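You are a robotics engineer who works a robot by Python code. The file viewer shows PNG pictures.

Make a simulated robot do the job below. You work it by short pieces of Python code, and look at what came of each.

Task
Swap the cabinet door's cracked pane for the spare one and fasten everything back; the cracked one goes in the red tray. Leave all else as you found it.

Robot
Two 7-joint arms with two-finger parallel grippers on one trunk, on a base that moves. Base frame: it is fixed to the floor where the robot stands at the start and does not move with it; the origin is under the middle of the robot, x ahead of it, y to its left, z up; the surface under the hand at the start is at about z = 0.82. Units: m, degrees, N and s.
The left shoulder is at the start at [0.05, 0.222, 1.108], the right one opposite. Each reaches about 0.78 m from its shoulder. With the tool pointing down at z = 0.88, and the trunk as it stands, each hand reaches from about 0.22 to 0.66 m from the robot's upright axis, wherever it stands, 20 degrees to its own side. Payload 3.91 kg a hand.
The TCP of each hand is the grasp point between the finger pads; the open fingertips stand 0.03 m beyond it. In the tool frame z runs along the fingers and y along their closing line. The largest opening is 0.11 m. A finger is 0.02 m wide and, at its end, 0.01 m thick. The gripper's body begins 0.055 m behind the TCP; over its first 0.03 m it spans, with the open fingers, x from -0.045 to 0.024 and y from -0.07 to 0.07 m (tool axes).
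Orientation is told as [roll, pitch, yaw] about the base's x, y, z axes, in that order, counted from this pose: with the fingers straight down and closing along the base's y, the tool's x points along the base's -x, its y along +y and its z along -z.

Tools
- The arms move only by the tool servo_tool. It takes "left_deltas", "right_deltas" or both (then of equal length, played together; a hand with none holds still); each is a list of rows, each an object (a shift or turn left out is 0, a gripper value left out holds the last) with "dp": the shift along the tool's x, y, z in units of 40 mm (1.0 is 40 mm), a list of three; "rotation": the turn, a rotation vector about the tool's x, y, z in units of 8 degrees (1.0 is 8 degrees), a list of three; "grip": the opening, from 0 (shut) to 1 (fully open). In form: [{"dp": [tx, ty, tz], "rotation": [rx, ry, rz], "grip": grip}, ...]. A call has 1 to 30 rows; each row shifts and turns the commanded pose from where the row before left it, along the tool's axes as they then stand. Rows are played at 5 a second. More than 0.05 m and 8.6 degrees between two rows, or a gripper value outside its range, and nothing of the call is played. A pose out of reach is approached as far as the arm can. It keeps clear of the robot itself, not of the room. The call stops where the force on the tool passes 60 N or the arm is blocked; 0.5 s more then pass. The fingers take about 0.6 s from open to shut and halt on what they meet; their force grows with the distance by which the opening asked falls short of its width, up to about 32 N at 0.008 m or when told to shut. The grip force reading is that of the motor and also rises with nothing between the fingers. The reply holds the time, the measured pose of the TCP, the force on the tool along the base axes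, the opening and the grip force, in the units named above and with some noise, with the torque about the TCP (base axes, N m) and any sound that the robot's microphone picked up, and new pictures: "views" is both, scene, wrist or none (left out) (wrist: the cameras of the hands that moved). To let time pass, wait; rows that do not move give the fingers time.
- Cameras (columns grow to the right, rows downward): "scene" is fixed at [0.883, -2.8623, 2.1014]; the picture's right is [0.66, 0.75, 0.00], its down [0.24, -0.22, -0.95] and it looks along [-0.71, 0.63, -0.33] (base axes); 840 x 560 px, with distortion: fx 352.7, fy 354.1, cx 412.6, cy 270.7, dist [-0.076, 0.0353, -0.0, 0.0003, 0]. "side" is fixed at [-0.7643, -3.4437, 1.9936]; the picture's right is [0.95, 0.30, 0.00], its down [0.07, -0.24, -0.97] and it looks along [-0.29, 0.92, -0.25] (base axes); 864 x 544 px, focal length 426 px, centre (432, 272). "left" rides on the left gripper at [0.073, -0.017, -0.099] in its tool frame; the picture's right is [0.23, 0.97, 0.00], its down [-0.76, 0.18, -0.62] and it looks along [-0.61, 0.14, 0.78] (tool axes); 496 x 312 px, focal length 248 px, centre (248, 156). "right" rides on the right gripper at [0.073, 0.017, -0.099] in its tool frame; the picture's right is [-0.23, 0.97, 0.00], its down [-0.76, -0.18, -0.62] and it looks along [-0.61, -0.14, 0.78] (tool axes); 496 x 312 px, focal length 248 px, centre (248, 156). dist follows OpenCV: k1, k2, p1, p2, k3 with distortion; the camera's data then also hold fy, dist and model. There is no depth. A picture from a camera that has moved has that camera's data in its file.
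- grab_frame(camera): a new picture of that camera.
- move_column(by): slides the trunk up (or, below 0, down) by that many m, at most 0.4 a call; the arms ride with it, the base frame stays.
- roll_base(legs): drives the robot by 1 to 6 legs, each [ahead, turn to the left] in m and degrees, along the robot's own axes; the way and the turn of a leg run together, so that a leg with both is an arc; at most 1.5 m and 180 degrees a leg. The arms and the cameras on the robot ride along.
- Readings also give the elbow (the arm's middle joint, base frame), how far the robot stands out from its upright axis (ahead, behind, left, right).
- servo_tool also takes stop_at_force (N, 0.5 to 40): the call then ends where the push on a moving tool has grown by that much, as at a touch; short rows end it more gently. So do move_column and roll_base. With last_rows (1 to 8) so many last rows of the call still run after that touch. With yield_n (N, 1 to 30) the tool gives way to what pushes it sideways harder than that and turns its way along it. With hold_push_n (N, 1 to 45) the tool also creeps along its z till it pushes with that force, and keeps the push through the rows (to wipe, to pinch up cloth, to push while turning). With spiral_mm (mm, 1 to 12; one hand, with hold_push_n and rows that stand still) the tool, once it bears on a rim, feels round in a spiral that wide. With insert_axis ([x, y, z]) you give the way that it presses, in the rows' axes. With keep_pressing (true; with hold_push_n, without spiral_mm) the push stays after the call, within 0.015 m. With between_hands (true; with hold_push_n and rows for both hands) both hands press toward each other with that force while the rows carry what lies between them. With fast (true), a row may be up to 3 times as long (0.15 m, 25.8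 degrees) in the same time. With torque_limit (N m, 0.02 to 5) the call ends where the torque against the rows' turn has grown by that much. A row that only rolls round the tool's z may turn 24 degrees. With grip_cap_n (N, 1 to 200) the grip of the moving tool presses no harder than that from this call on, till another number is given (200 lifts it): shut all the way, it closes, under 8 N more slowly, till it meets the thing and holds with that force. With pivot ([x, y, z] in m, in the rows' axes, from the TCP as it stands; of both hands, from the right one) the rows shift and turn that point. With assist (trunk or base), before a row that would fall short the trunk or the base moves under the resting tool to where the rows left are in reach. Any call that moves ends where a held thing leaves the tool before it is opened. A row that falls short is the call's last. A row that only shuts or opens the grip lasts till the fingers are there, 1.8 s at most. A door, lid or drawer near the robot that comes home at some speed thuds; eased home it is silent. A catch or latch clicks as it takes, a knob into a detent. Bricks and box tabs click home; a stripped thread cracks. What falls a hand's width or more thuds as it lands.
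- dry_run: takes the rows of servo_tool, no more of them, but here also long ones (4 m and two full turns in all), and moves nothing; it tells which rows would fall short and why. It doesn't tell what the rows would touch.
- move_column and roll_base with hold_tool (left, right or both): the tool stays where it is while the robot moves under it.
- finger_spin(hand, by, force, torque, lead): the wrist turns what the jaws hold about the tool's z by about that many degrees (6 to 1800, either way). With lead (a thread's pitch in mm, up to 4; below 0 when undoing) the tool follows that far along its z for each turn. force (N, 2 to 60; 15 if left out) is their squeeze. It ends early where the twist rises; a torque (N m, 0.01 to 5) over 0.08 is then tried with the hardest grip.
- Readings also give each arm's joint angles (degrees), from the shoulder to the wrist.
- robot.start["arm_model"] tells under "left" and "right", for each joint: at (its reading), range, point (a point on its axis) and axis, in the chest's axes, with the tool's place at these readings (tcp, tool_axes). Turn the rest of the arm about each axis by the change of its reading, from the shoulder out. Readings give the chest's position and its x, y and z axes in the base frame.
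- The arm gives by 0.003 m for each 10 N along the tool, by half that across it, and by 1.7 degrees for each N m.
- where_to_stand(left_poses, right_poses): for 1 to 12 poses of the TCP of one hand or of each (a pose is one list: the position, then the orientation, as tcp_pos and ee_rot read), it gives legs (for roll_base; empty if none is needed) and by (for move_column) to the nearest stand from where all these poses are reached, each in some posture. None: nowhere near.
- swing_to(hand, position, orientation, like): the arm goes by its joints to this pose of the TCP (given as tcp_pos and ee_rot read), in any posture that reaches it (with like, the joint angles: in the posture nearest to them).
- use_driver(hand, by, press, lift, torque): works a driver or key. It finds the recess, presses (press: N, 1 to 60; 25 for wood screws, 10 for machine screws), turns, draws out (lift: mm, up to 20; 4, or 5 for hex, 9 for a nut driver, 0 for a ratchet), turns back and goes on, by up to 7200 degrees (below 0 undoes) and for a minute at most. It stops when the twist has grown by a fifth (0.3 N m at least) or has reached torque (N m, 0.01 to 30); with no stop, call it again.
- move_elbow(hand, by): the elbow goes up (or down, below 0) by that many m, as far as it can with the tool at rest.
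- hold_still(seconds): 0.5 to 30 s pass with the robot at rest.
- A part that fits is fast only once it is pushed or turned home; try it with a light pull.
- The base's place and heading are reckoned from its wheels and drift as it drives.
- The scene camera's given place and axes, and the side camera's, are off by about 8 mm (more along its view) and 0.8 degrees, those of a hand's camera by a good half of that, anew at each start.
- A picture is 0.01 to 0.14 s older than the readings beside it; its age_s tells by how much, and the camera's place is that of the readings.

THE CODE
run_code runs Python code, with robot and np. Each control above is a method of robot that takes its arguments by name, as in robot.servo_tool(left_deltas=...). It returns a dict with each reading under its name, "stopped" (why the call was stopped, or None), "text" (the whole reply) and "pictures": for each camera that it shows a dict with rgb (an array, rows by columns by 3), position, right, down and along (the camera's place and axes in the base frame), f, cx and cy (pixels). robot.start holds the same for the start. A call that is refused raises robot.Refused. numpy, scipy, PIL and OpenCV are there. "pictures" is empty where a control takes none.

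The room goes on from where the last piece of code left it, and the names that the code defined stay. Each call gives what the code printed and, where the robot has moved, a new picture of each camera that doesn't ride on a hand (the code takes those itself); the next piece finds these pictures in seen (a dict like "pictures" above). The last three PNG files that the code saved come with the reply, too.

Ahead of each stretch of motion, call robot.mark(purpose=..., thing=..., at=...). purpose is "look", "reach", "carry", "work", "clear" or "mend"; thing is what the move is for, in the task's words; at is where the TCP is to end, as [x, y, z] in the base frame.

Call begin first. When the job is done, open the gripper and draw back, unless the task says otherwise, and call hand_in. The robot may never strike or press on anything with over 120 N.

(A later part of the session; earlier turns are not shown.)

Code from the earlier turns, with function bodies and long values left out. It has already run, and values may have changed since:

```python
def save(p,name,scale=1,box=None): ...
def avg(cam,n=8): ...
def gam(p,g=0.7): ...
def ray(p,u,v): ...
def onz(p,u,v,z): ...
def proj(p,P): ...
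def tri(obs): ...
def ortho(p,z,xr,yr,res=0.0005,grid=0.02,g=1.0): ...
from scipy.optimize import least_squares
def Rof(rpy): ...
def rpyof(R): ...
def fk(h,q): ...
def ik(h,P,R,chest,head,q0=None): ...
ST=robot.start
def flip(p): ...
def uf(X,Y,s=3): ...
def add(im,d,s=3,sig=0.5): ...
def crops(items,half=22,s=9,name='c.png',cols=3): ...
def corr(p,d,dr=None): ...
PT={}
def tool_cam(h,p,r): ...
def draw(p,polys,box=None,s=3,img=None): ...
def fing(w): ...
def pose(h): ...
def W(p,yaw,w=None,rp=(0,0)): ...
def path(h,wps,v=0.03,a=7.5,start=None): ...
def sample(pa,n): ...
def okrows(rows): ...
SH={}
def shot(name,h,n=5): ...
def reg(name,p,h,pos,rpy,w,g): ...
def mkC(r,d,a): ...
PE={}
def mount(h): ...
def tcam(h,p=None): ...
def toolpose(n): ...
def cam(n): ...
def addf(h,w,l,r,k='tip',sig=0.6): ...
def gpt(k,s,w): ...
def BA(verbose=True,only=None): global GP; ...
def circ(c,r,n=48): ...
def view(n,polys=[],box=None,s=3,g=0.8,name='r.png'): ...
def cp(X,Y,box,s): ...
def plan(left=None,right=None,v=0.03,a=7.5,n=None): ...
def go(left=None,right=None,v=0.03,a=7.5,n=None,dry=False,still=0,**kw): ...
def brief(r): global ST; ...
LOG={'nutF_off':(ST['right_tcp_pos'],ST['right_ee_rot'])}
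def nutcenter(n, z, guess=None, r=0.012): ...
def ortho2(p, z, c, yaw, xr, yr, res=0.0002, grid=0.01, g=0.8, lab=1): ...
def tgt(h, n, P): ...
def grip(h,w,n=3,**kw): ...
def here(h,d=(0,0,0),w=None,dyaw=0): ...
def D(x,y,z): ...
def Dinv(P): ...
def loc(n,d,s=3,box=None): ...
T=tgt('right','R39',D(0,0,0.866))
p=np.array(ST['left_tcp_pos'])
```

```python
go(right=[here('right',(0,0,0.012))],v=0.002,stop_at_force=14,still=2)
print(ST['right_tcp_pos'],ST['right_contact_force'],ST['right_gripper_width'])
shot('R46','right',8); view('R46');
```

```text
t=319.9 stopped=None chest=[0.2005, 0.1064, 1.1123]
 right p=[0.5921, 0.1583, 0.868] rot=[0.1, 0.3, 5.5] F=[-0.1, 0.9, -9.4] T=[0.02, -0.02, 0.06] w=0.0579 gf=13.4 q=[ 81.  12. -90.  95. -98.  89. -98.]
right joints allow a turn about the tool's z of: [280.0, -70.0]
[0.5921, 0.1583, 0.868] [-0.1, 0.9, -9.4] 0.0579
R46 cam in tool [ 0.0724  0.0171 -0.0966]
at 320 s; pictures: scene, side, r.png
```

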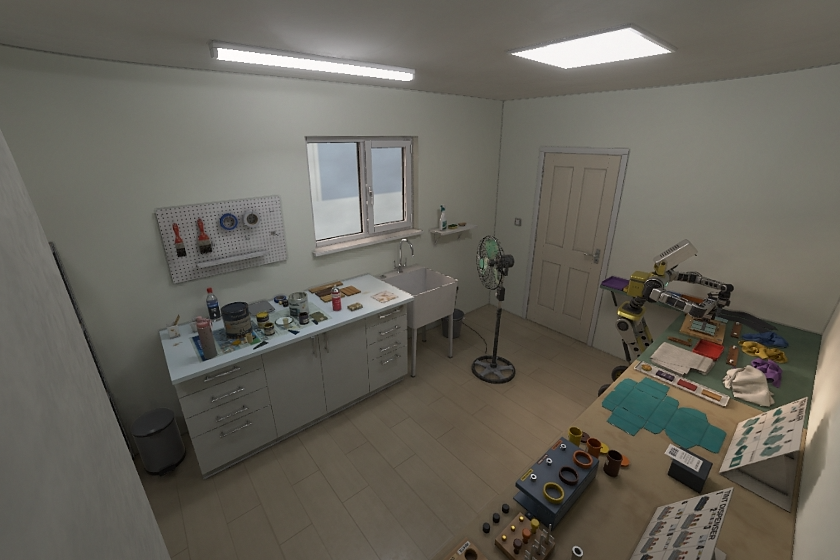

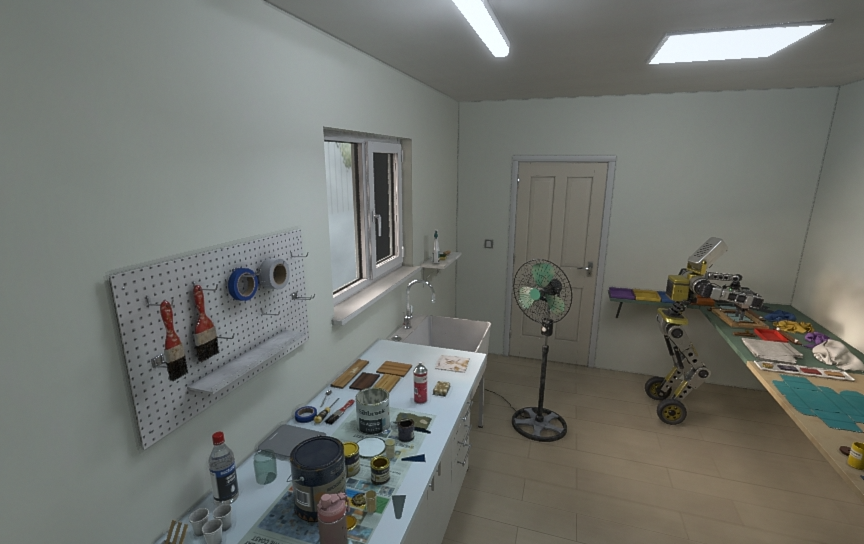

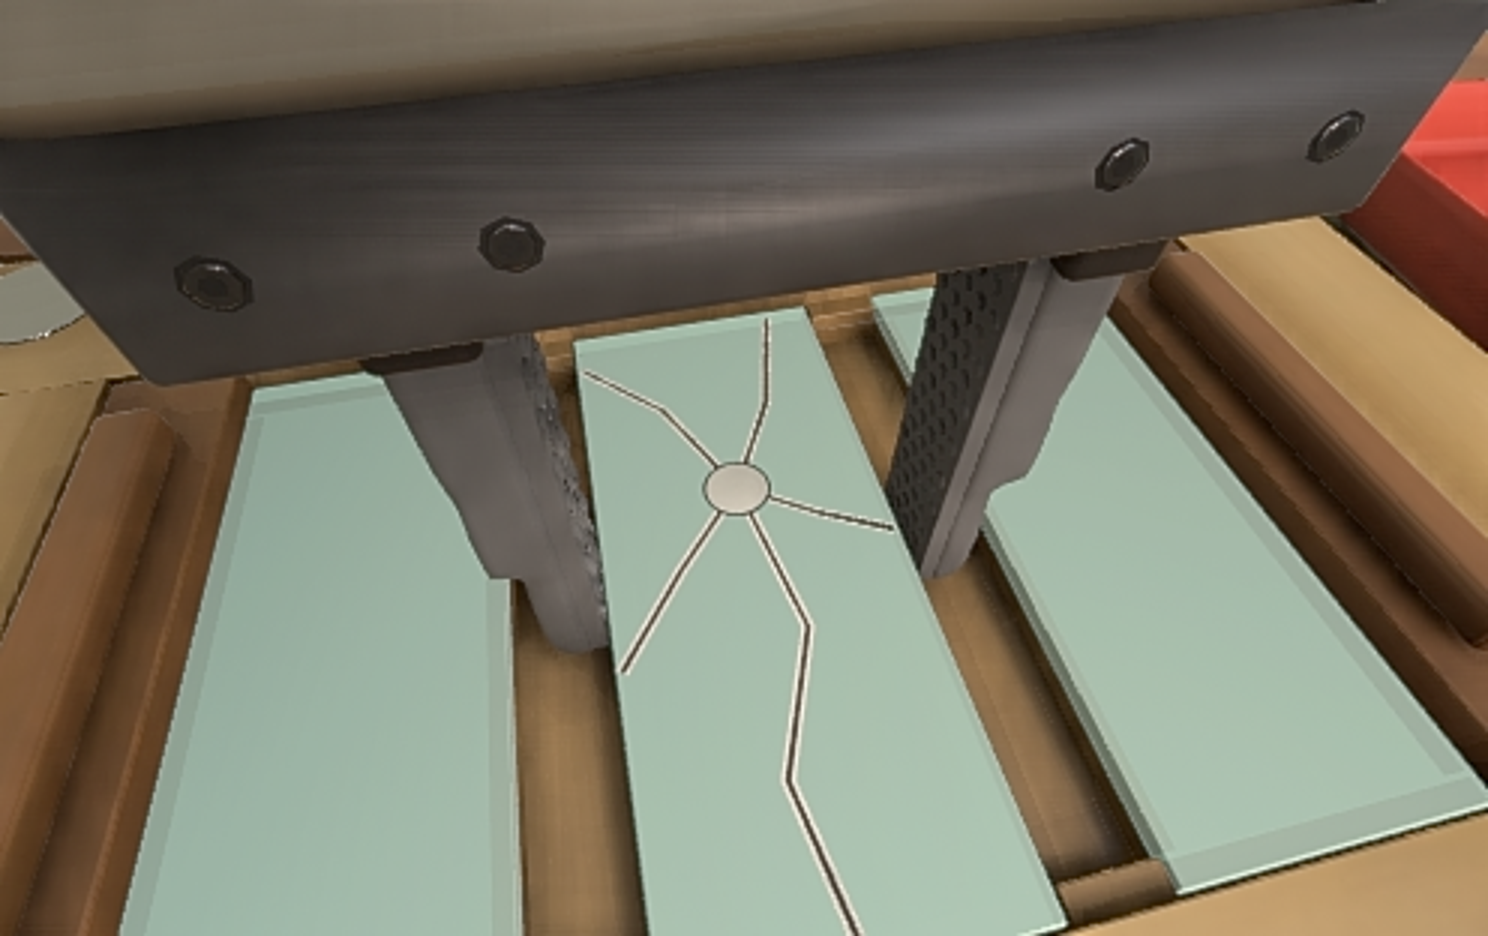

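```python
robot.mark(purpose='mend',thing='cracked pane',at=D(0,0,0.8582).tolist())
go(right=[here('right',(0,0,-0.0118))],v=0.002,still=2)
grip('right',0.064,n=1)
shot('R47','right',8); shot('L47','left',8)
view('R47'); 
d=np.abs(SH['L47']['rgb'].astype(int)-SH['L42']['rgb'].astype(int)).clip(0,60)*4
save(np.ascontiguousarray(d.astype(np.uint8)[::-1,::-1]),'l.png',2)
```

```text
t=321.8 stopped=None chest=[0.2004, 0.1064, 1.1123]
 right p=[0.5912, 0.1591, 0.856] rot=[0.1, 0.3, 5.4] F=[0.3, 0.2, -9.7] T=[-0.02, 0.02, -0.02] w=0.0579 gf=13.2 q=[  80.   12.  -91.   94. -100.   88.  -98.]
right joints allow a turn about the tool's z of: [280.0, -70.0]
t=322.9 stopped=None chest=[0.1978, 0.1054, 1.1124]
 right p=[0.5912, 0.1592, 0.8562] rot=[0.2, 0.1, 5.5] F=[0.3, 0.2, -0.2] T=[0.02, -0.01, -0.04] w=0.0645 gf=0.1 q=[  80.   12.  -91.   94. -100.   88.  -98.]
right joints allow a turn about the tool's z of: [280.0, -70.0]
R47 cam in tool [ 0.0709  0.0153 -0.0979]
L47 cam in tool [ 0.0738 -0.0195 -0.1017]
at 323 s; pictures: scene, side, r.png, l.png
```

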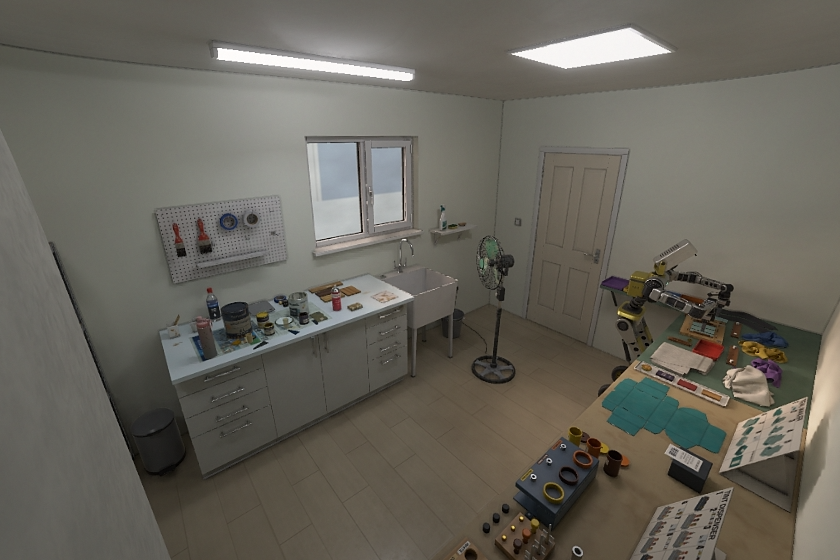

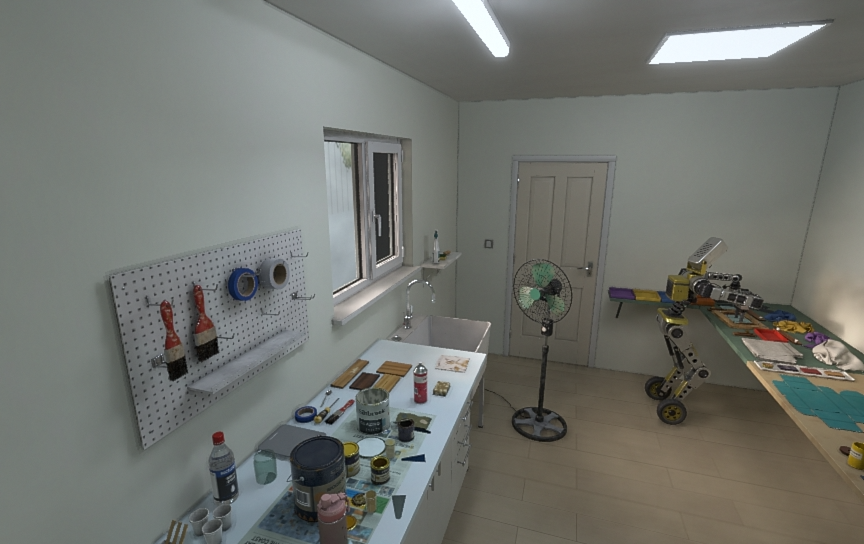

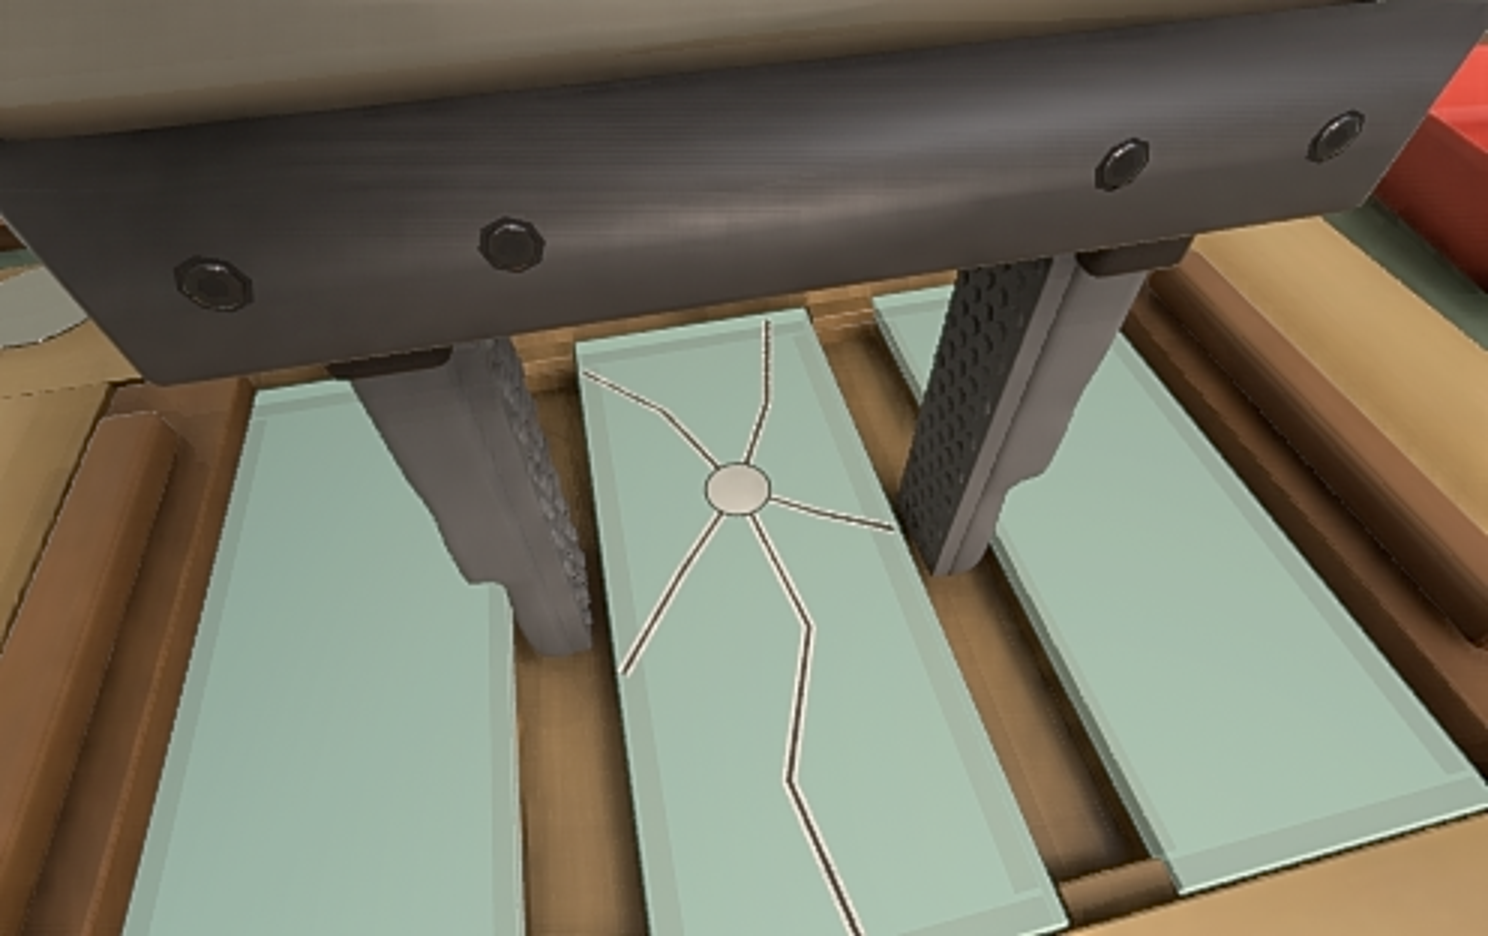

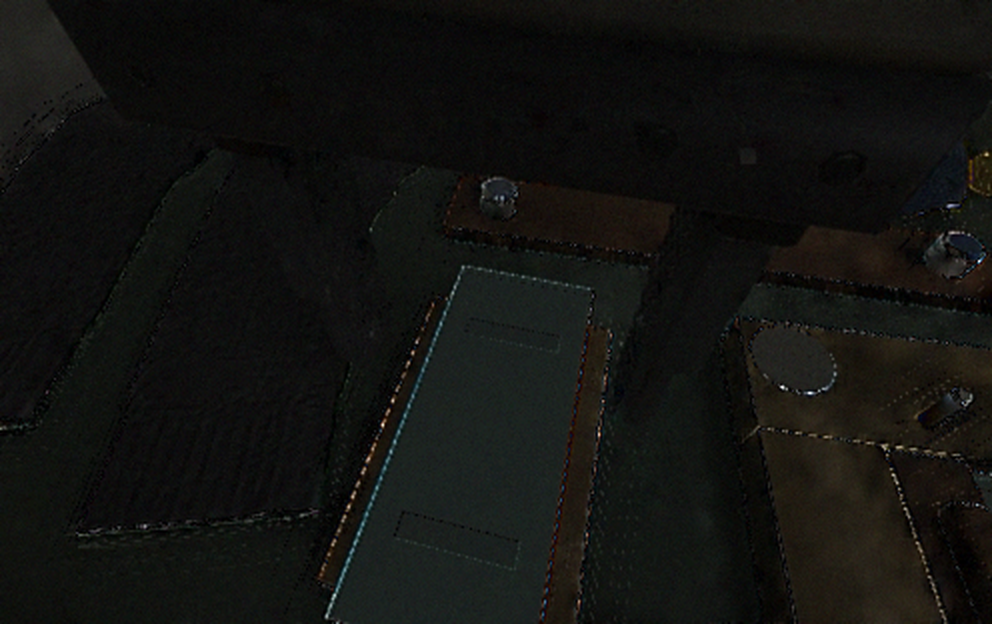

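```python
go(right=[here('right',(0,0,0.0022))],n=2)
shot('R48','right',8)
grip('right',0.0,n=3,grip_cap_n=11); shot('R49','right',8); LOG['cr_grasp']=(ST['right_tcp_pos'],ST['right_ee_rot'])
robot.mark(purpose='carry',thing='cracked pane',at=[0.684,-0.157,0.853])
go(right=[here('right',(0,0,0.02))],v=0.004,stop_at_force=4,still=1)
shot('R50','right',8); view('R50');
```

```text
t=323.7 stopped=None chest=[0.1978, 0.1054, 1.1124]
 right p=[0.592, 0.1588, 0.8601] rot=[0.2, 0.1, 5.5] F=[0.4, 0.1, 0.0] T=[0.02, 0.03, 0.01] w=0.0645 gf=0.1 q=[ 80.  12. -91.  94. -99.  88. -98.]
right joints allow a turn about the tool's z of: [280.0, -70.0]
R48 cam in tool [ 0.073   0.0164 -0.0966]
t=325.5 stopped=None chest=[0.1978, 0.1054, 1.1124]
 right p=[0.592, 0.1588, 0.8599] rot=[0.2, 0.1, 5.5] F=[0.7, -0.2, 0.2] T=[0.01, 0.01, -0.01] w=0.0574 gf=9.6 q=[ 80.  12. -91.  94. -99.  88. -98.]
right joints allow a turn about the tool's z of: [280.0, -70.0]
R49 cam in tool [ 0.073   0.0164 -0.0966]
t=327.3 stopped=None chest=[0.1978, 0.1054, 1.1124]
 right p=[0.5927, 0.1587, 0.8798] rot=[0.2, 0.1, 5.5] F=[-0.2, -0.6, -1.0] T=[-0.04, -0.04, 0.03] w=0.0574 gf=9.2 q=[ 82.  12. -89.  95. -98.  90. -98.]
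right joints allow a turn about the tool's z of: [280.0, -70.0]
R50 cam in tool [ 0.0734  0.0172 -0.0978]
at 327 s; pictures: scene, side, r.png
```

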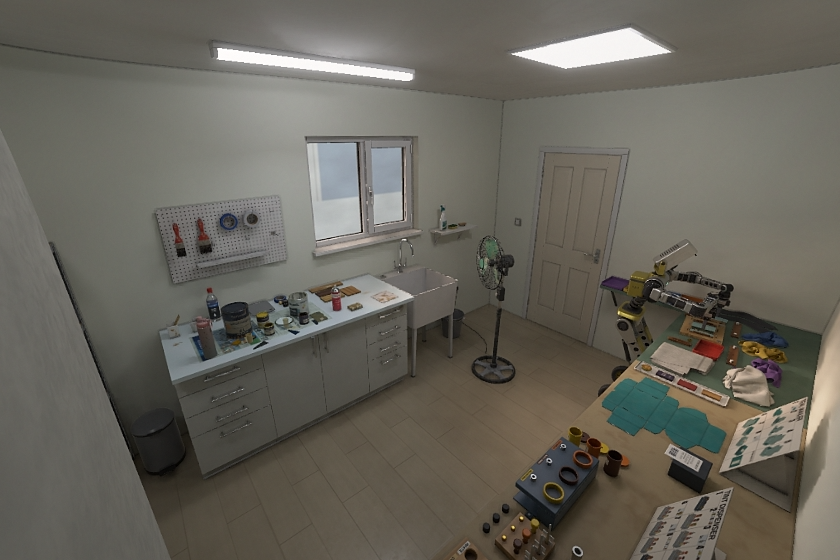

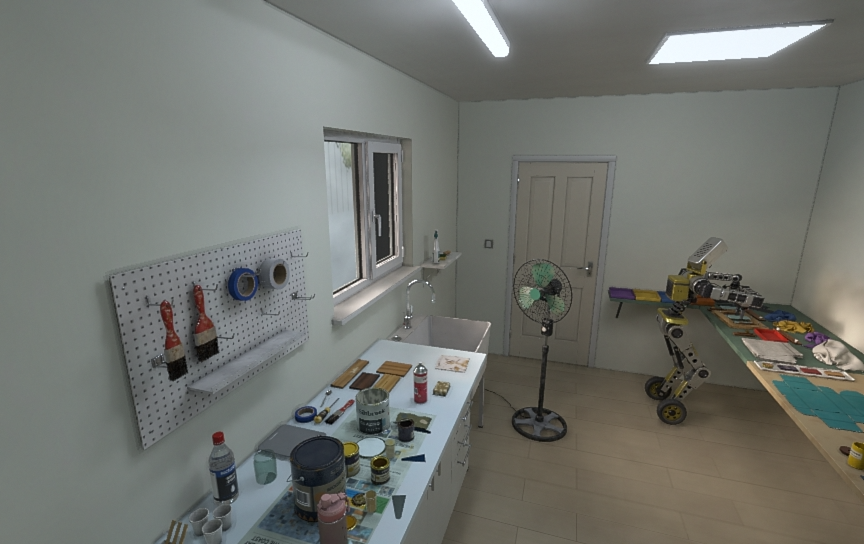

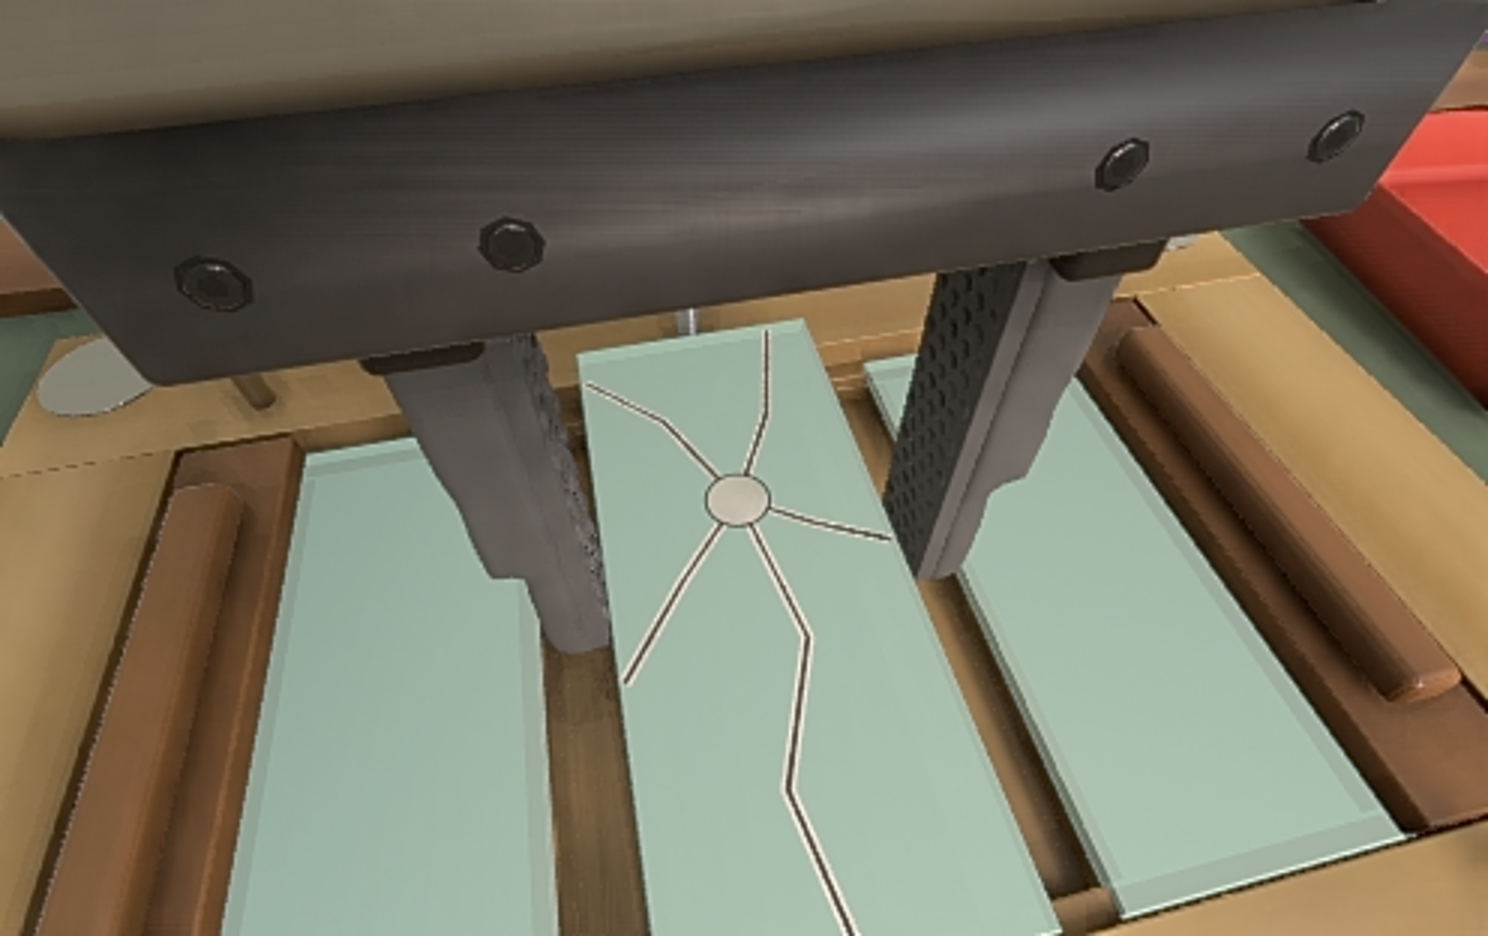

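```python
save(np.hstack([ortho(cam(n),0.843,(0.58,0.80),(-0.30,-0.02),0.0004,0.02,0.8) for n in('R24','R27')]),'a.png')
p=np.array(ST['right_tcp_pos'])
rw=[W(p+[0,0,0.026],4),W((0.62,0.05,0.915),-25),W((0.675,-0.12,0.912),-80),W((0.684,-0.157,0.89),-91.5)]
go(right=rw,dry=True,v=0.022,a=6)
go(right=rw,v=0.022,a=6,still=1); shot('R51','right'); view('R51');
```

```text
19 every row is in reach
t=331.5 stopped=None chest=[0.1979, 0.1054, 1.1124]
 right p=[0.6843, -0.1569, 0.8912] rot=[0.1, -0.2, -91.3] F=[-0.2, 0.9, -1.0] T=[-0.02, 0.0, 0.03] w=0.0574 gf=9.1 q=[ 80.  58. -82.  96. -96.  90. -46.]
right joints allow a turn about the tool's z of: [220.0, -120.0]
R51 cam in tool [ 0.0719  0.0185 -0.0969]
at 332 s; pictures: scene, side, a.png, r.png
```

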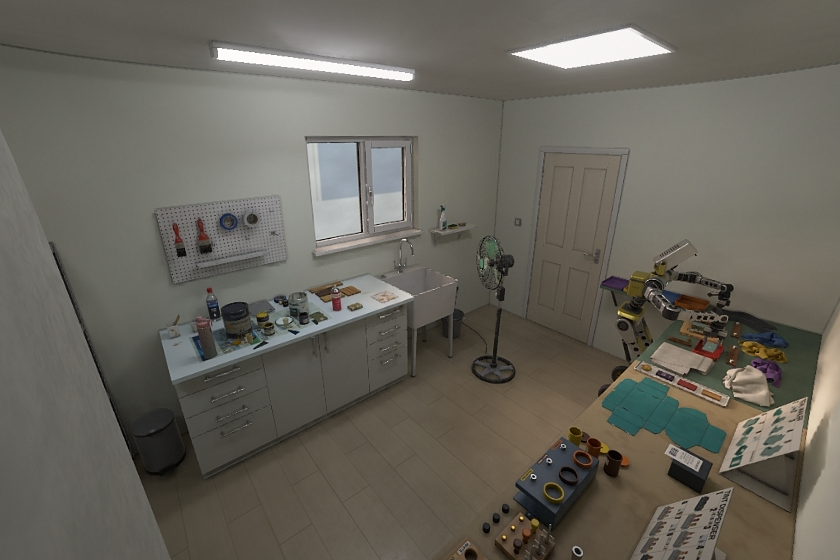

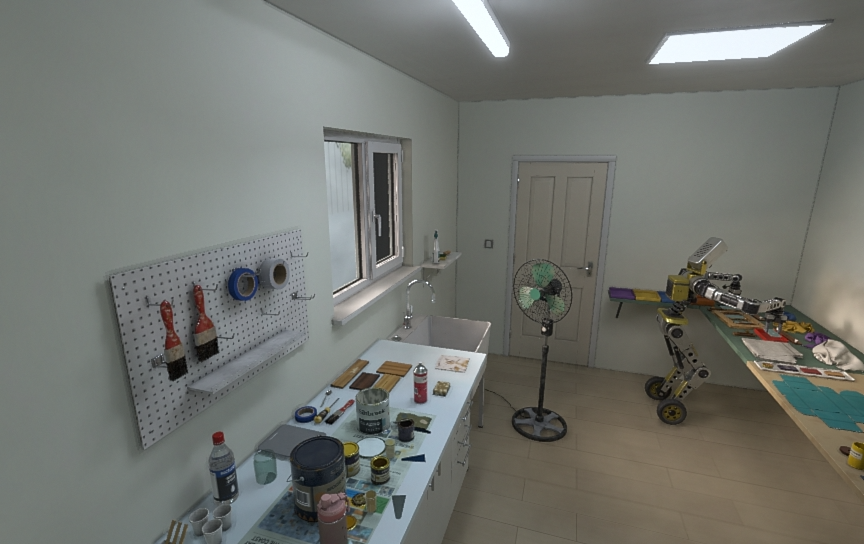

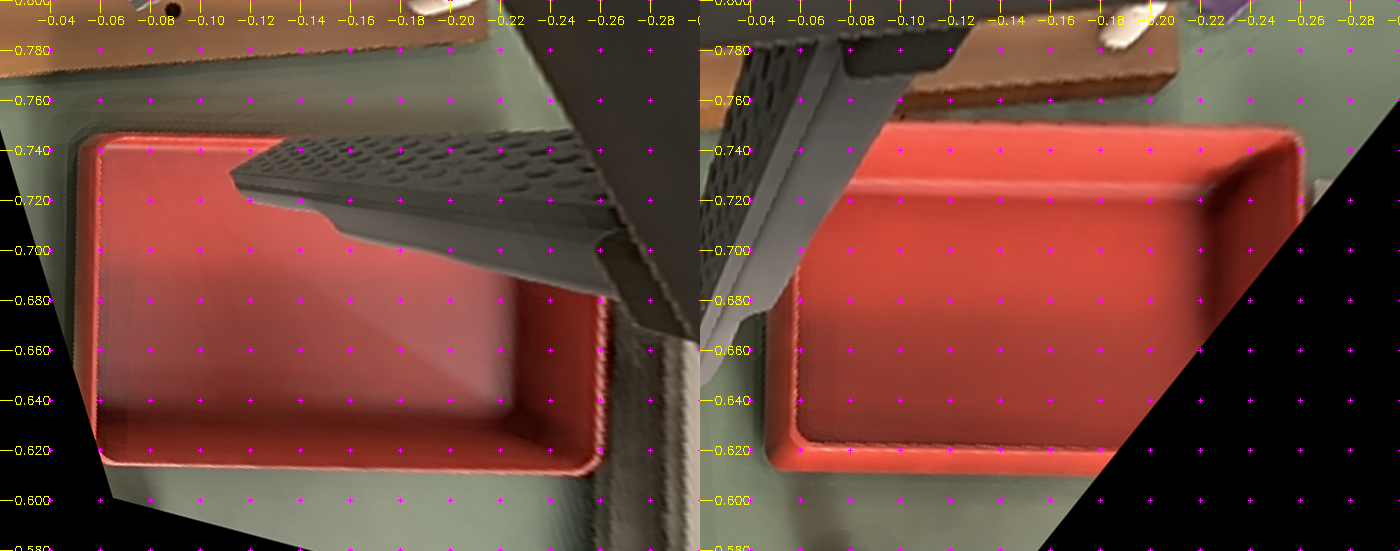

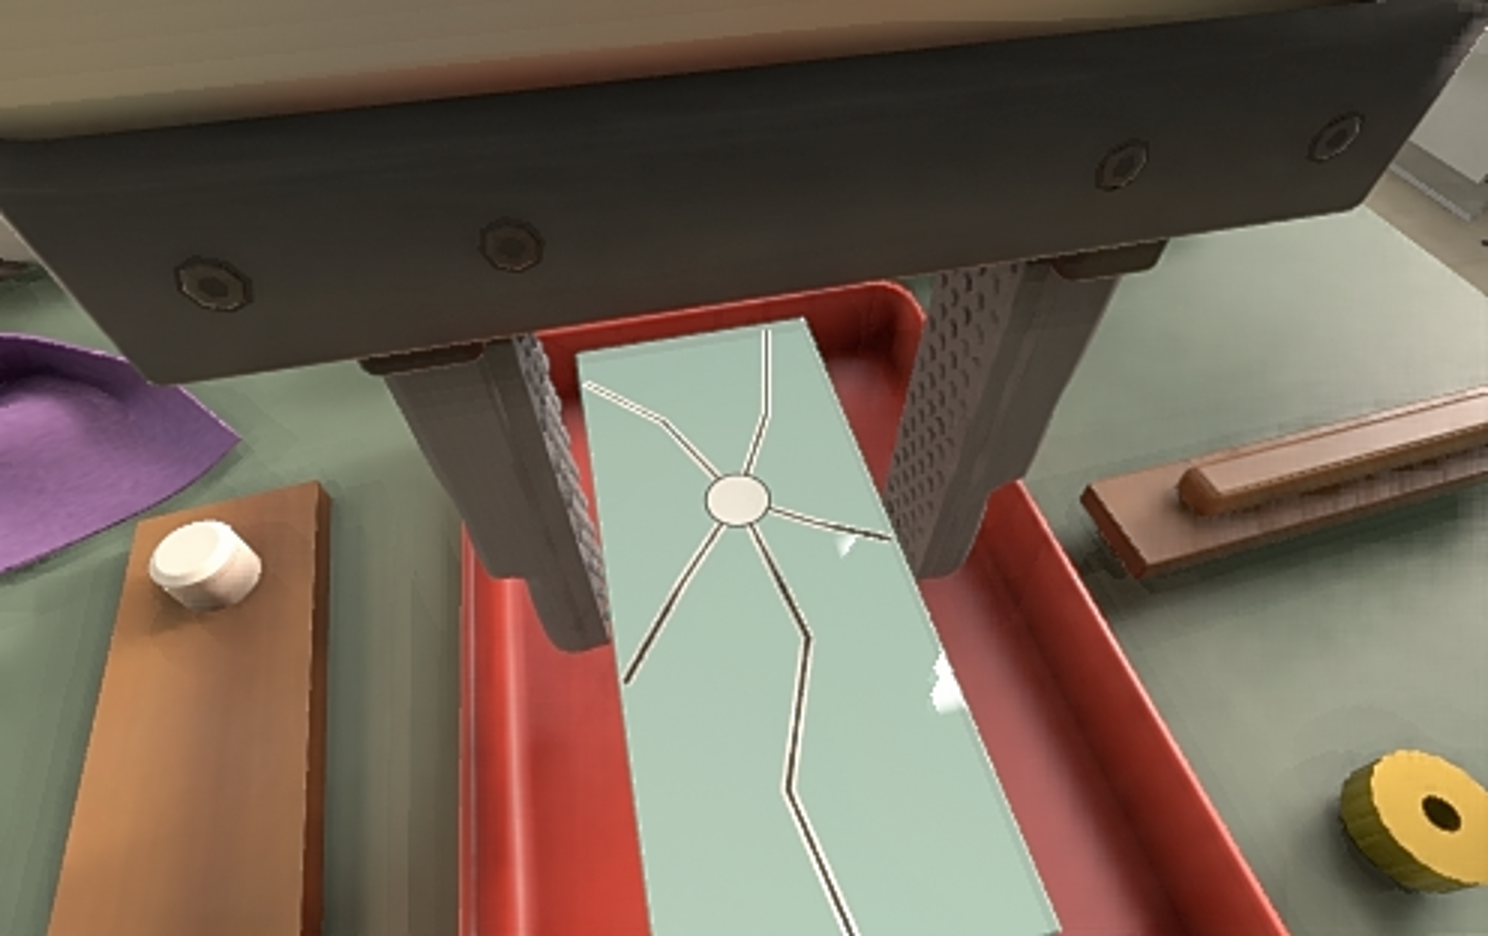

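```python
go(right=[W((0.682,-0.159,0.866),-91.3)],v=0.012)
go(right=[here('right',(0,0,-0.018))],v=0.003,stop_at_force=2.2)
shot('R52','right')
robot.mark(purpose='clear',thing='cracked pane',at=[0.62,-0.16,0.915])
grip('right',0.068,n=1,grip_cap_n=200); shot('R53','right')
from scipy.ndimage import map_coordinates, gaussian_filter
def edgepts(p,A,B,n=14,rng=2.5,thr=4):
    img=p['rgb'].astype(float); out=[]
    for t in np.linspace(0.08,0.92,n):
        P=A+(B-A)*t; uv=proj(p,P); d=proj(p,P+(B-A)*0.01)-uv; d/=np.linalg.norm(d); nr=np.array([-d[1],d[0]])
        if not(4<uv[0]<491 and 4<uv[1]<307): continue
        s=np.arange(-rng-1,rng+1.01,0.25); prof=0
        for k in(-1.5,-.5,.5,1.5):
            q=uv+s[:,None]*nr+k*d; prof=prof+np.stack([map_coordinates(img[...,c],[q[:,1],q[:,0]],order=1) for c in range(3)],-1)/4
        g=np.linalg.norm(prof[4:]-prof[:-4],axis=1); ss=s[2:-2]; i=np.argmax(g)
        if g[i]<thr or i<1 or i>len(g)-2: continue
        lo,hi=max(0,i-3),min(len(g),i+4); w=np.clip(g[lo:hi]-0.5*g[i],0,None)
        out.append((t,uv+nr*(ss[lo:hi]@w/w.sum()),nr))
    return out
def edgefit(model,x0,sig,iters=(3,2,1.5),verbose=True):
    # model(x) -> list of (camera, A, B)
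    x=np.array(x0,float)
    for rng in iters:
        ms=[edgepts(c,A,B,rng=rng) for c,A,B in model(x)]
        def f(y):
            r=[]
            for (c,A,B),m in zip(model(y),ms):
                if m:
                    t=np.array([a[0] for a in m]); uv=np.array([a[1] for a in m]); nr=np.array([a[2] for a in m])
                    r.append(((proj(c,A+(B-A)*t[:,None])-uv)*nr).sum(1)/0.4)
            return np.concatenate(r+[(y-x0)/sig])
        s=least_squares(f,x,x_scale=sig,loss='cauchy',f_scale=1.5); x=s.x
    if verbose:
        r=f(x)*0.4; k=0; o=[]
        for m in ms: o.append((len(m),round(float(np.median(r[k:k+len(m)])),2) if m else None)); k+=len(m)
        print('edges',o)
    return x
def frame(x,y,yaw):
    a=np.radians(yaw); return lambda u,v,z: np.array([x+u*np.cos(a)-v*np.sin(a),y+u*np.sin(a)+v*np.cos(a),z])
loc('L42',dict(dFL=(1107,477),pFL=(1442,595),jFL=(1138,642),iFL=(1327,671),b1FR=(1444,686)))
def msp(x):
    F=frame(x[0],x[1],x[3]); z=x[2]; a,b=x[4],0.029; zb=z-0.004; o=[]
    c=cam('L42'); o+=[(c,F(-a,b,z),F(a,b,z)),(c,F(-a,-b,z),F(a,-b,z)),(c,F(a,-b,z),F(a,b,z))]
    c=cam('L29'); o+=[(c,F(-a,b,z),F(.04,b,z)),(c,F(-a,-b,zb),F(0,-b,zb)),(c,F(-a,-b,zb),F(-a,b,zb))]
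    c=cam('L33'); o+=[(c,F(0,b,z),F(a,b,z)),(c,F(-.04,-b,zb),F(a,-b,zb)),(c,F(a,-b,z),F(a,b,z))]
    c=cam('L2'); o+=[(c,F(-a,b,z),F(a,b,z)),(c,F(-a,-b,zb),F(a,-b,zb)),(c,F(a,-b,z),F(a,b,z)),(c,F(-a,-b,zb),F(-a,b,zb))]
    return o
xs=edgefit(msp,[0.6245,0.427,0.841,0.5,0.069],np.array([.003,.003,.003,1,.002])); print(xs)
F=frame(xs[0],xs[1],xs[3]); box=[[F(sx*xs[4],sy*.029,z) for sx,sy in((1,1),(1,-1),(-1,-1),(-1,1),(1,1))] for z in(xs[2],xs[2]-.004)]
save(np.hstack([view('L42',box,(150,120,310,312),5,name=None),view('L33',box,(0,20,130,212),5,name=None)]),'l.png'); view('R53');
```

```text
t=332.8 stopped=None chest=[0.1978, 0.1054, 1.1124]
 right p=[0.6813, -0.1588, 0.8643] rot=[0.1, -0.2, -91.2] F=[-0.9, 0.9, -1.1] T=[0.02, -0.02, 0.04] w=0.0574 gf=8.9 q=[ 77.  58. -83.  96. -98.  87. -46.]
right joints allow a turn about the tool's z of: [220.0, -120.0]
t=334.5 stopped=stopped in row 6 (right hand): the force on the tool changed by as much as was asked; the commanded pose now lies on the row's line, as far along as the tool got chest=[0.1978, 0.1054, 1.1123]
 right p=[0.6819, -0.1597, 0.8551] rot=[0.1, -0.2, -91.2] F=[0.4, -0.3, 0.0] T=[0.04, -0.01, 0.03] w=0.0574 gf=8.7 q=[ 76.  58. -84.  96. -98.  85. -46.]
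right joints allow a turn about the tool's z of: [220.0, -120.0] | stopped in row 6 (right hand): the force on the tool changed by as much as was asked; the commanded pose now lies on the row's line, as far along as the tool got
R52 cam in tool [ 0.0737  0.0183 -0.0988]
t=335.3 stopped=None chest=[0.1978, 0.1054, 1.1124]
 right p=[0.6818, -0.1598, 0.855] rot=[0.1, -0.2, -91.2] F=[0.9, -0.3, -0.6] T=[-0.01, -0.04, 0.0] w=0.0676 gf=0.0 q=[ 76.  58. -84.  96. -98.  85. -46.]
right joints allow a turn about the tool's z of: [220.0, -120.0]
R53 cam in tool [ 0.0737  0.0183 -0.0988]
L42 dev mm [0.5 0.6 1.5] deg [-0.05  0.01  0.04] door [ 60.3 263.5 903.5] rpy [-0.15 -0.19  0.74] {'dFL': [0.5, -0.1], 'pFL': [0.3, 0.8], 'jFL': [-0.2, -0.4], 'iFL': [0.1, 1.0], 'b1FR': [-0.7, -1.1]}
edges [(14, 0.5), (13, -0.06), (14, -0.0), (14, 0.02), (14, 0.07), (14, 0.07), (14, -0.13), (14, -0.05), (14, -0.06), (14, -0.07), (14, -0.36), (14, 0.05), (14, -0.1)]
[0.62425706 0.42744785 0.84079559 0.35226234 0.06925452]
at 335 s; pictures: scene, side, l.png, r.png
```

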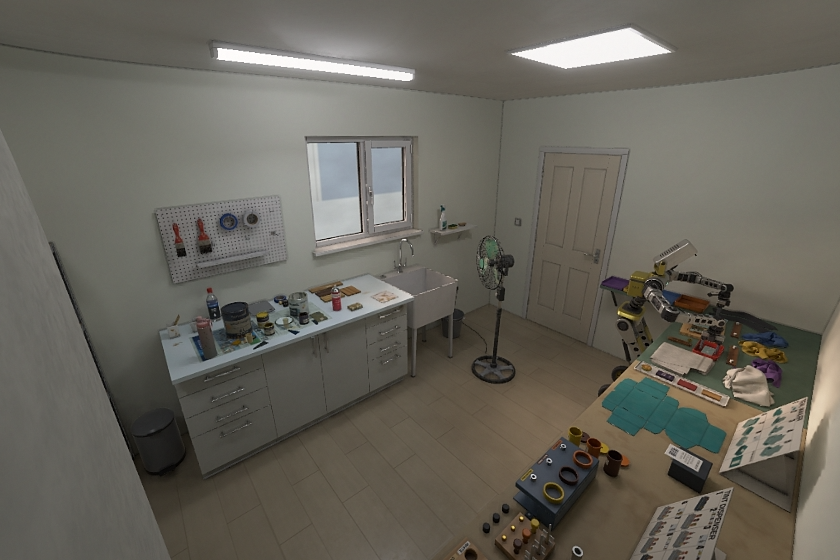

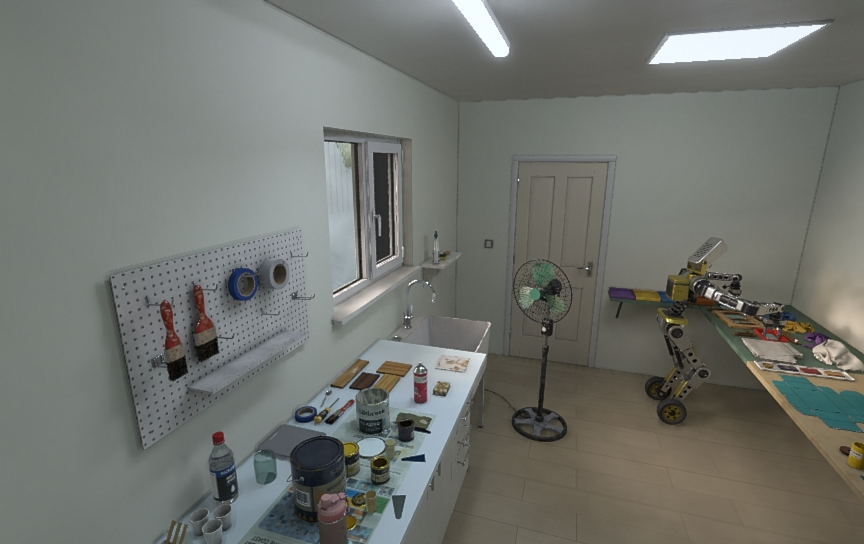

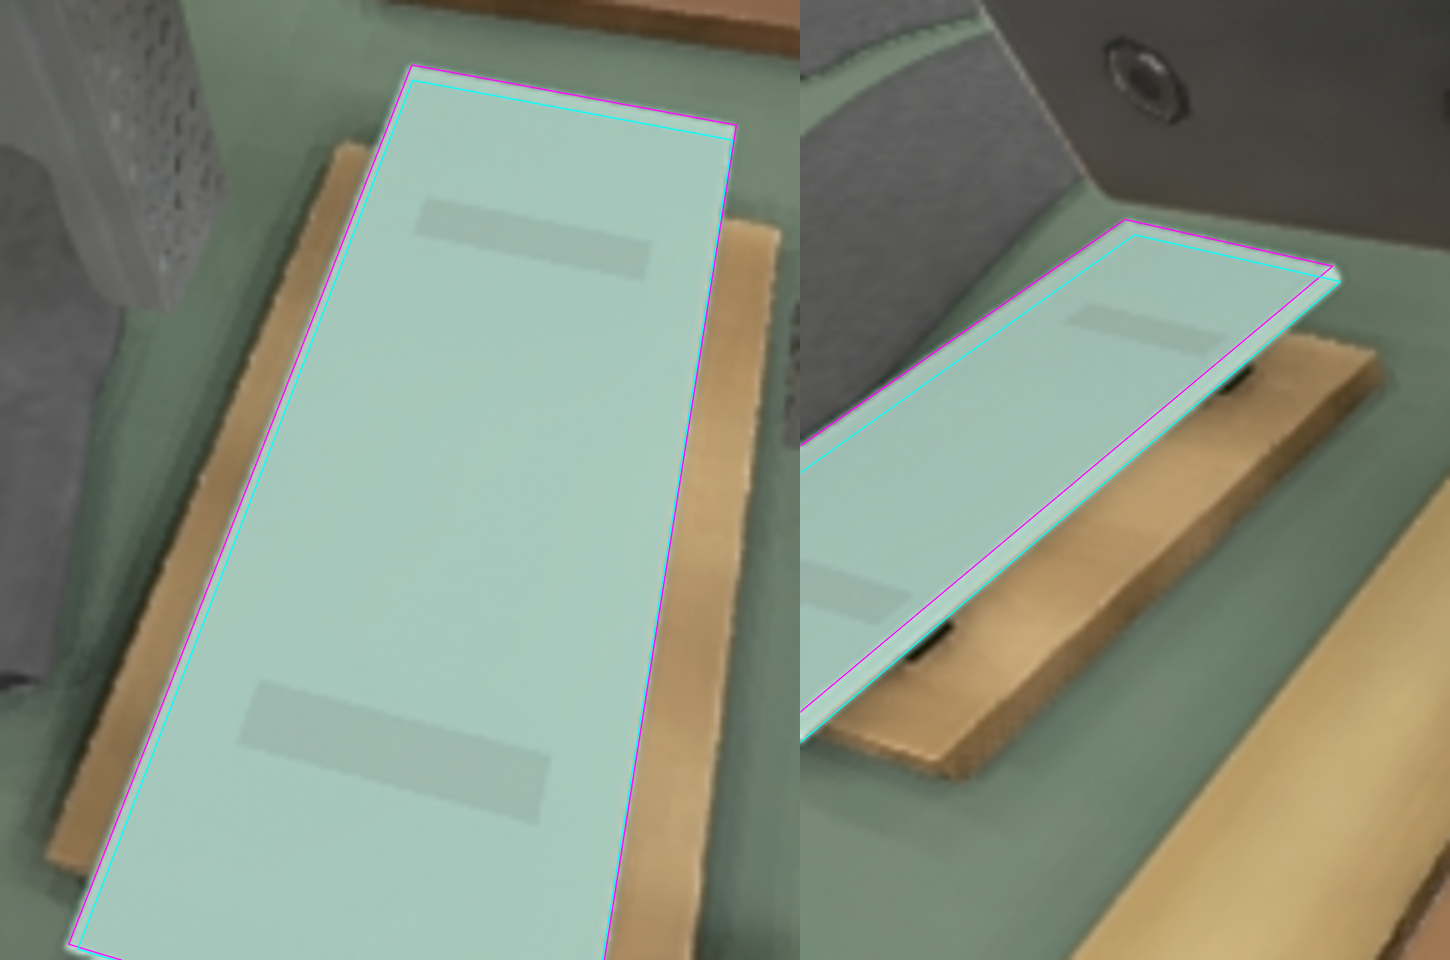

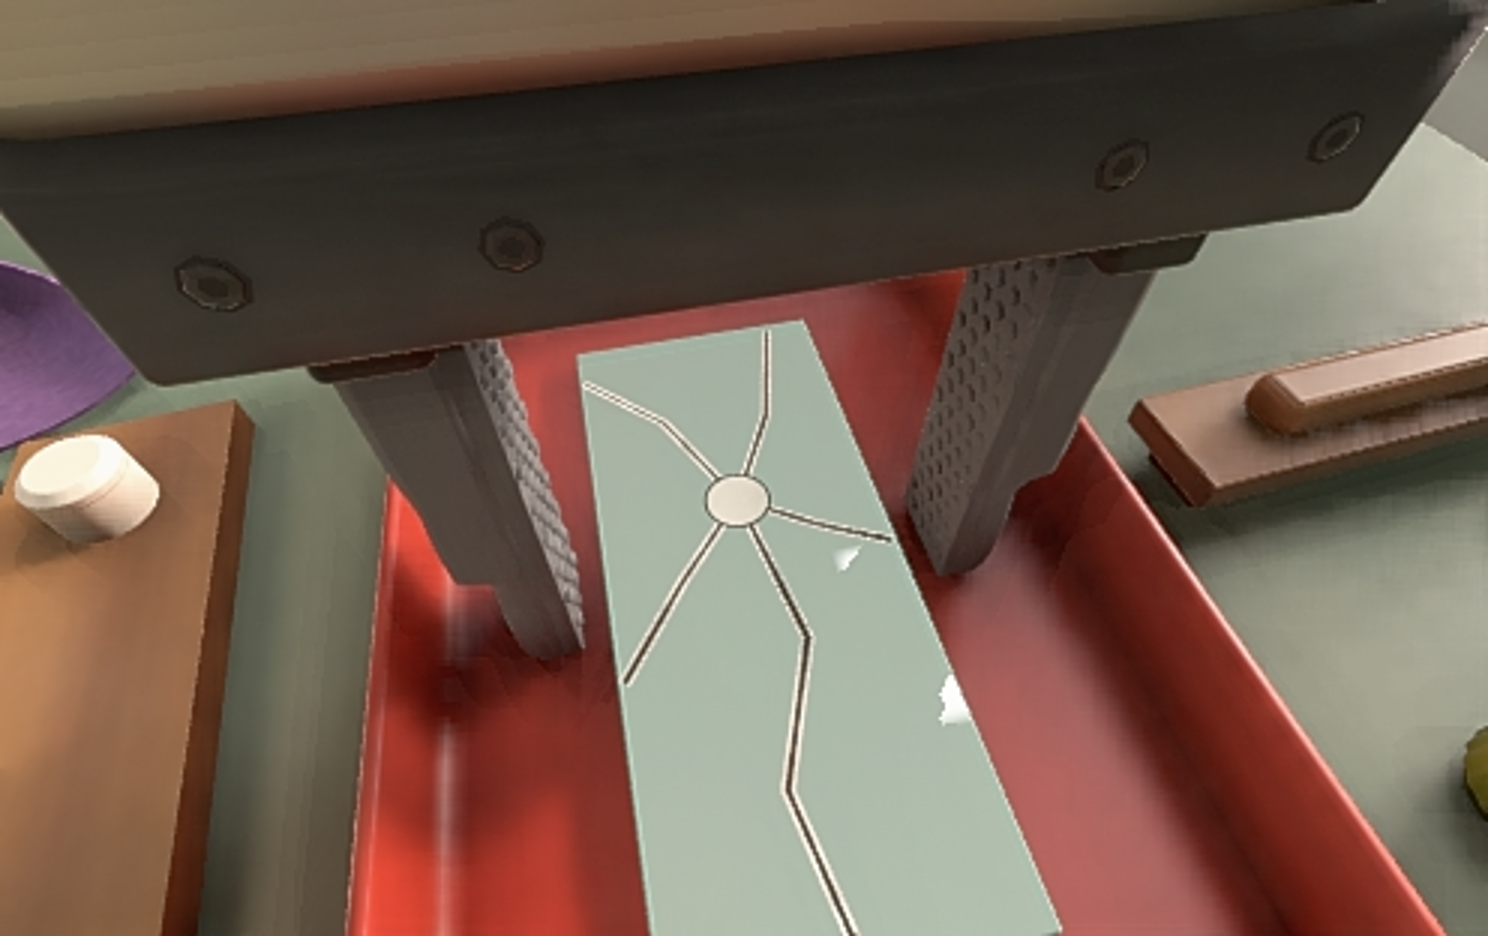

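```python
PE['L47']=PE['L42'].copy()
robot.mark(purpose='reach',thing='spare pane',at=[0.6243,0.4274,0.8676])
T=np.array([0.6243,0.4274,0.870])-toolpose('L47')[0]+np.array(ST['left_tcp_pos']); p=np.array(ST['right_tcp_pos'])
go(right=[W(p+[0,0,0.045],-88,0.066),W((0.60,-0.162,0.92),-45,0.045),W((0.5227,-0.1641,0.905),1.9,0.026)],left=[W(T,0.35,0.068)],still=1)
shot('L54','left',8); shot('R54','right',8)
def inhand_pane(n,x0=(0,0,0.027,0),near=True):
    # pane's top-face centre in the tool frame (x forward = -tool x), depth below TCP, yaw
    c=tcam(SH[n]['hand'],SH[n])
    def m(x):
        F0=frame(x[0],x[1],x[3]); F=lambda u,v,dz=0: F0(u,v,x[2]+dz+x[4]*u)*[-1,1,1]
        a,b=0.0692,0.029
        return [(c,F(-a,b),F(-.02,b)),(c,F(-a,-b),F(-.02,-b)),(c,F(.025,b),F(a,b)),(c,F(.025,-b),F(a,-b)),(c,F(a,-b),F(a,b)),(c,F(-a,-b),F(-a,b))]
    x=edgefit(m,list(x0)+[0],np.array([.003,.003,.003,1,.004]),iters=(4,2,1.5)); print(n,'pane in hand: fwd,left,depth mm',np.round(x[:3]*1e3,2),'yaw',round(x[3],2),'tilt',round(np.degrees(x[4]),2))
    return x,draw(c,[[A,B] for _,A,B in m(x)],(130,85,380,312),4)
x,im1=inhand_pane('L54',(0,0,0.029,0)); x2,im2=inhand_pane('R51'); save(im1,'l.png'); save(im2,'r.png')
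```

```text
t=339.2 stopped=None chest=[0.1978, 0.1054, 1.1124]
 left p=[0.6247, 0.4263, 0.87] rot=[-0.2, -0.1, 0.8] F=[0.6, 0.0, 0.0] T=[-0.03, -0.01, -0.01] w=0.0689 gf=0.0 q=[ 68.  56. -71. 100.  78. -92.  37.]
 right p=[0.5237, -0.1632, 0.9065] rot=[0.1, 0.1, 1.7] F=[-0.4, -0.6, -0.1] T=[-0.02, -0.02, 0.01] w=0.0265 gf=0.0 q=[  76.   81.  -79.  135.  -93.   89. -124.]
left joints allow a turn about the tool's z of: [210.0, -130.0] | right joints allow a turn about the tool's z of: [290.0, -40.0]
L54 cam in tool [ 0.0744 -0.0196 -0.0993]
R54 cam in tool [ 0.0731  0.0153 -0.0984]
edges [(14, -0.0), (12, 0.01), (14, 0.05), (14, -0.06), (14, 0.04), (5, -0.04)]
L54 pane in hand: fwd,left,depth mm [-0.68  1.09 28.29] yaw -0.33 tilt 0.22
edges [(10, -0.02), (14, 0.01), (14, 0.01), (14, -0.04), (14, -0.0), (0, None)]
R51 pane in hand: fwd,left,depth mm [-0.87  0.01 28.17] yaw 0.06 tilt -0.19
at 339 s; pictures: scene, side, l.png, r.png
```

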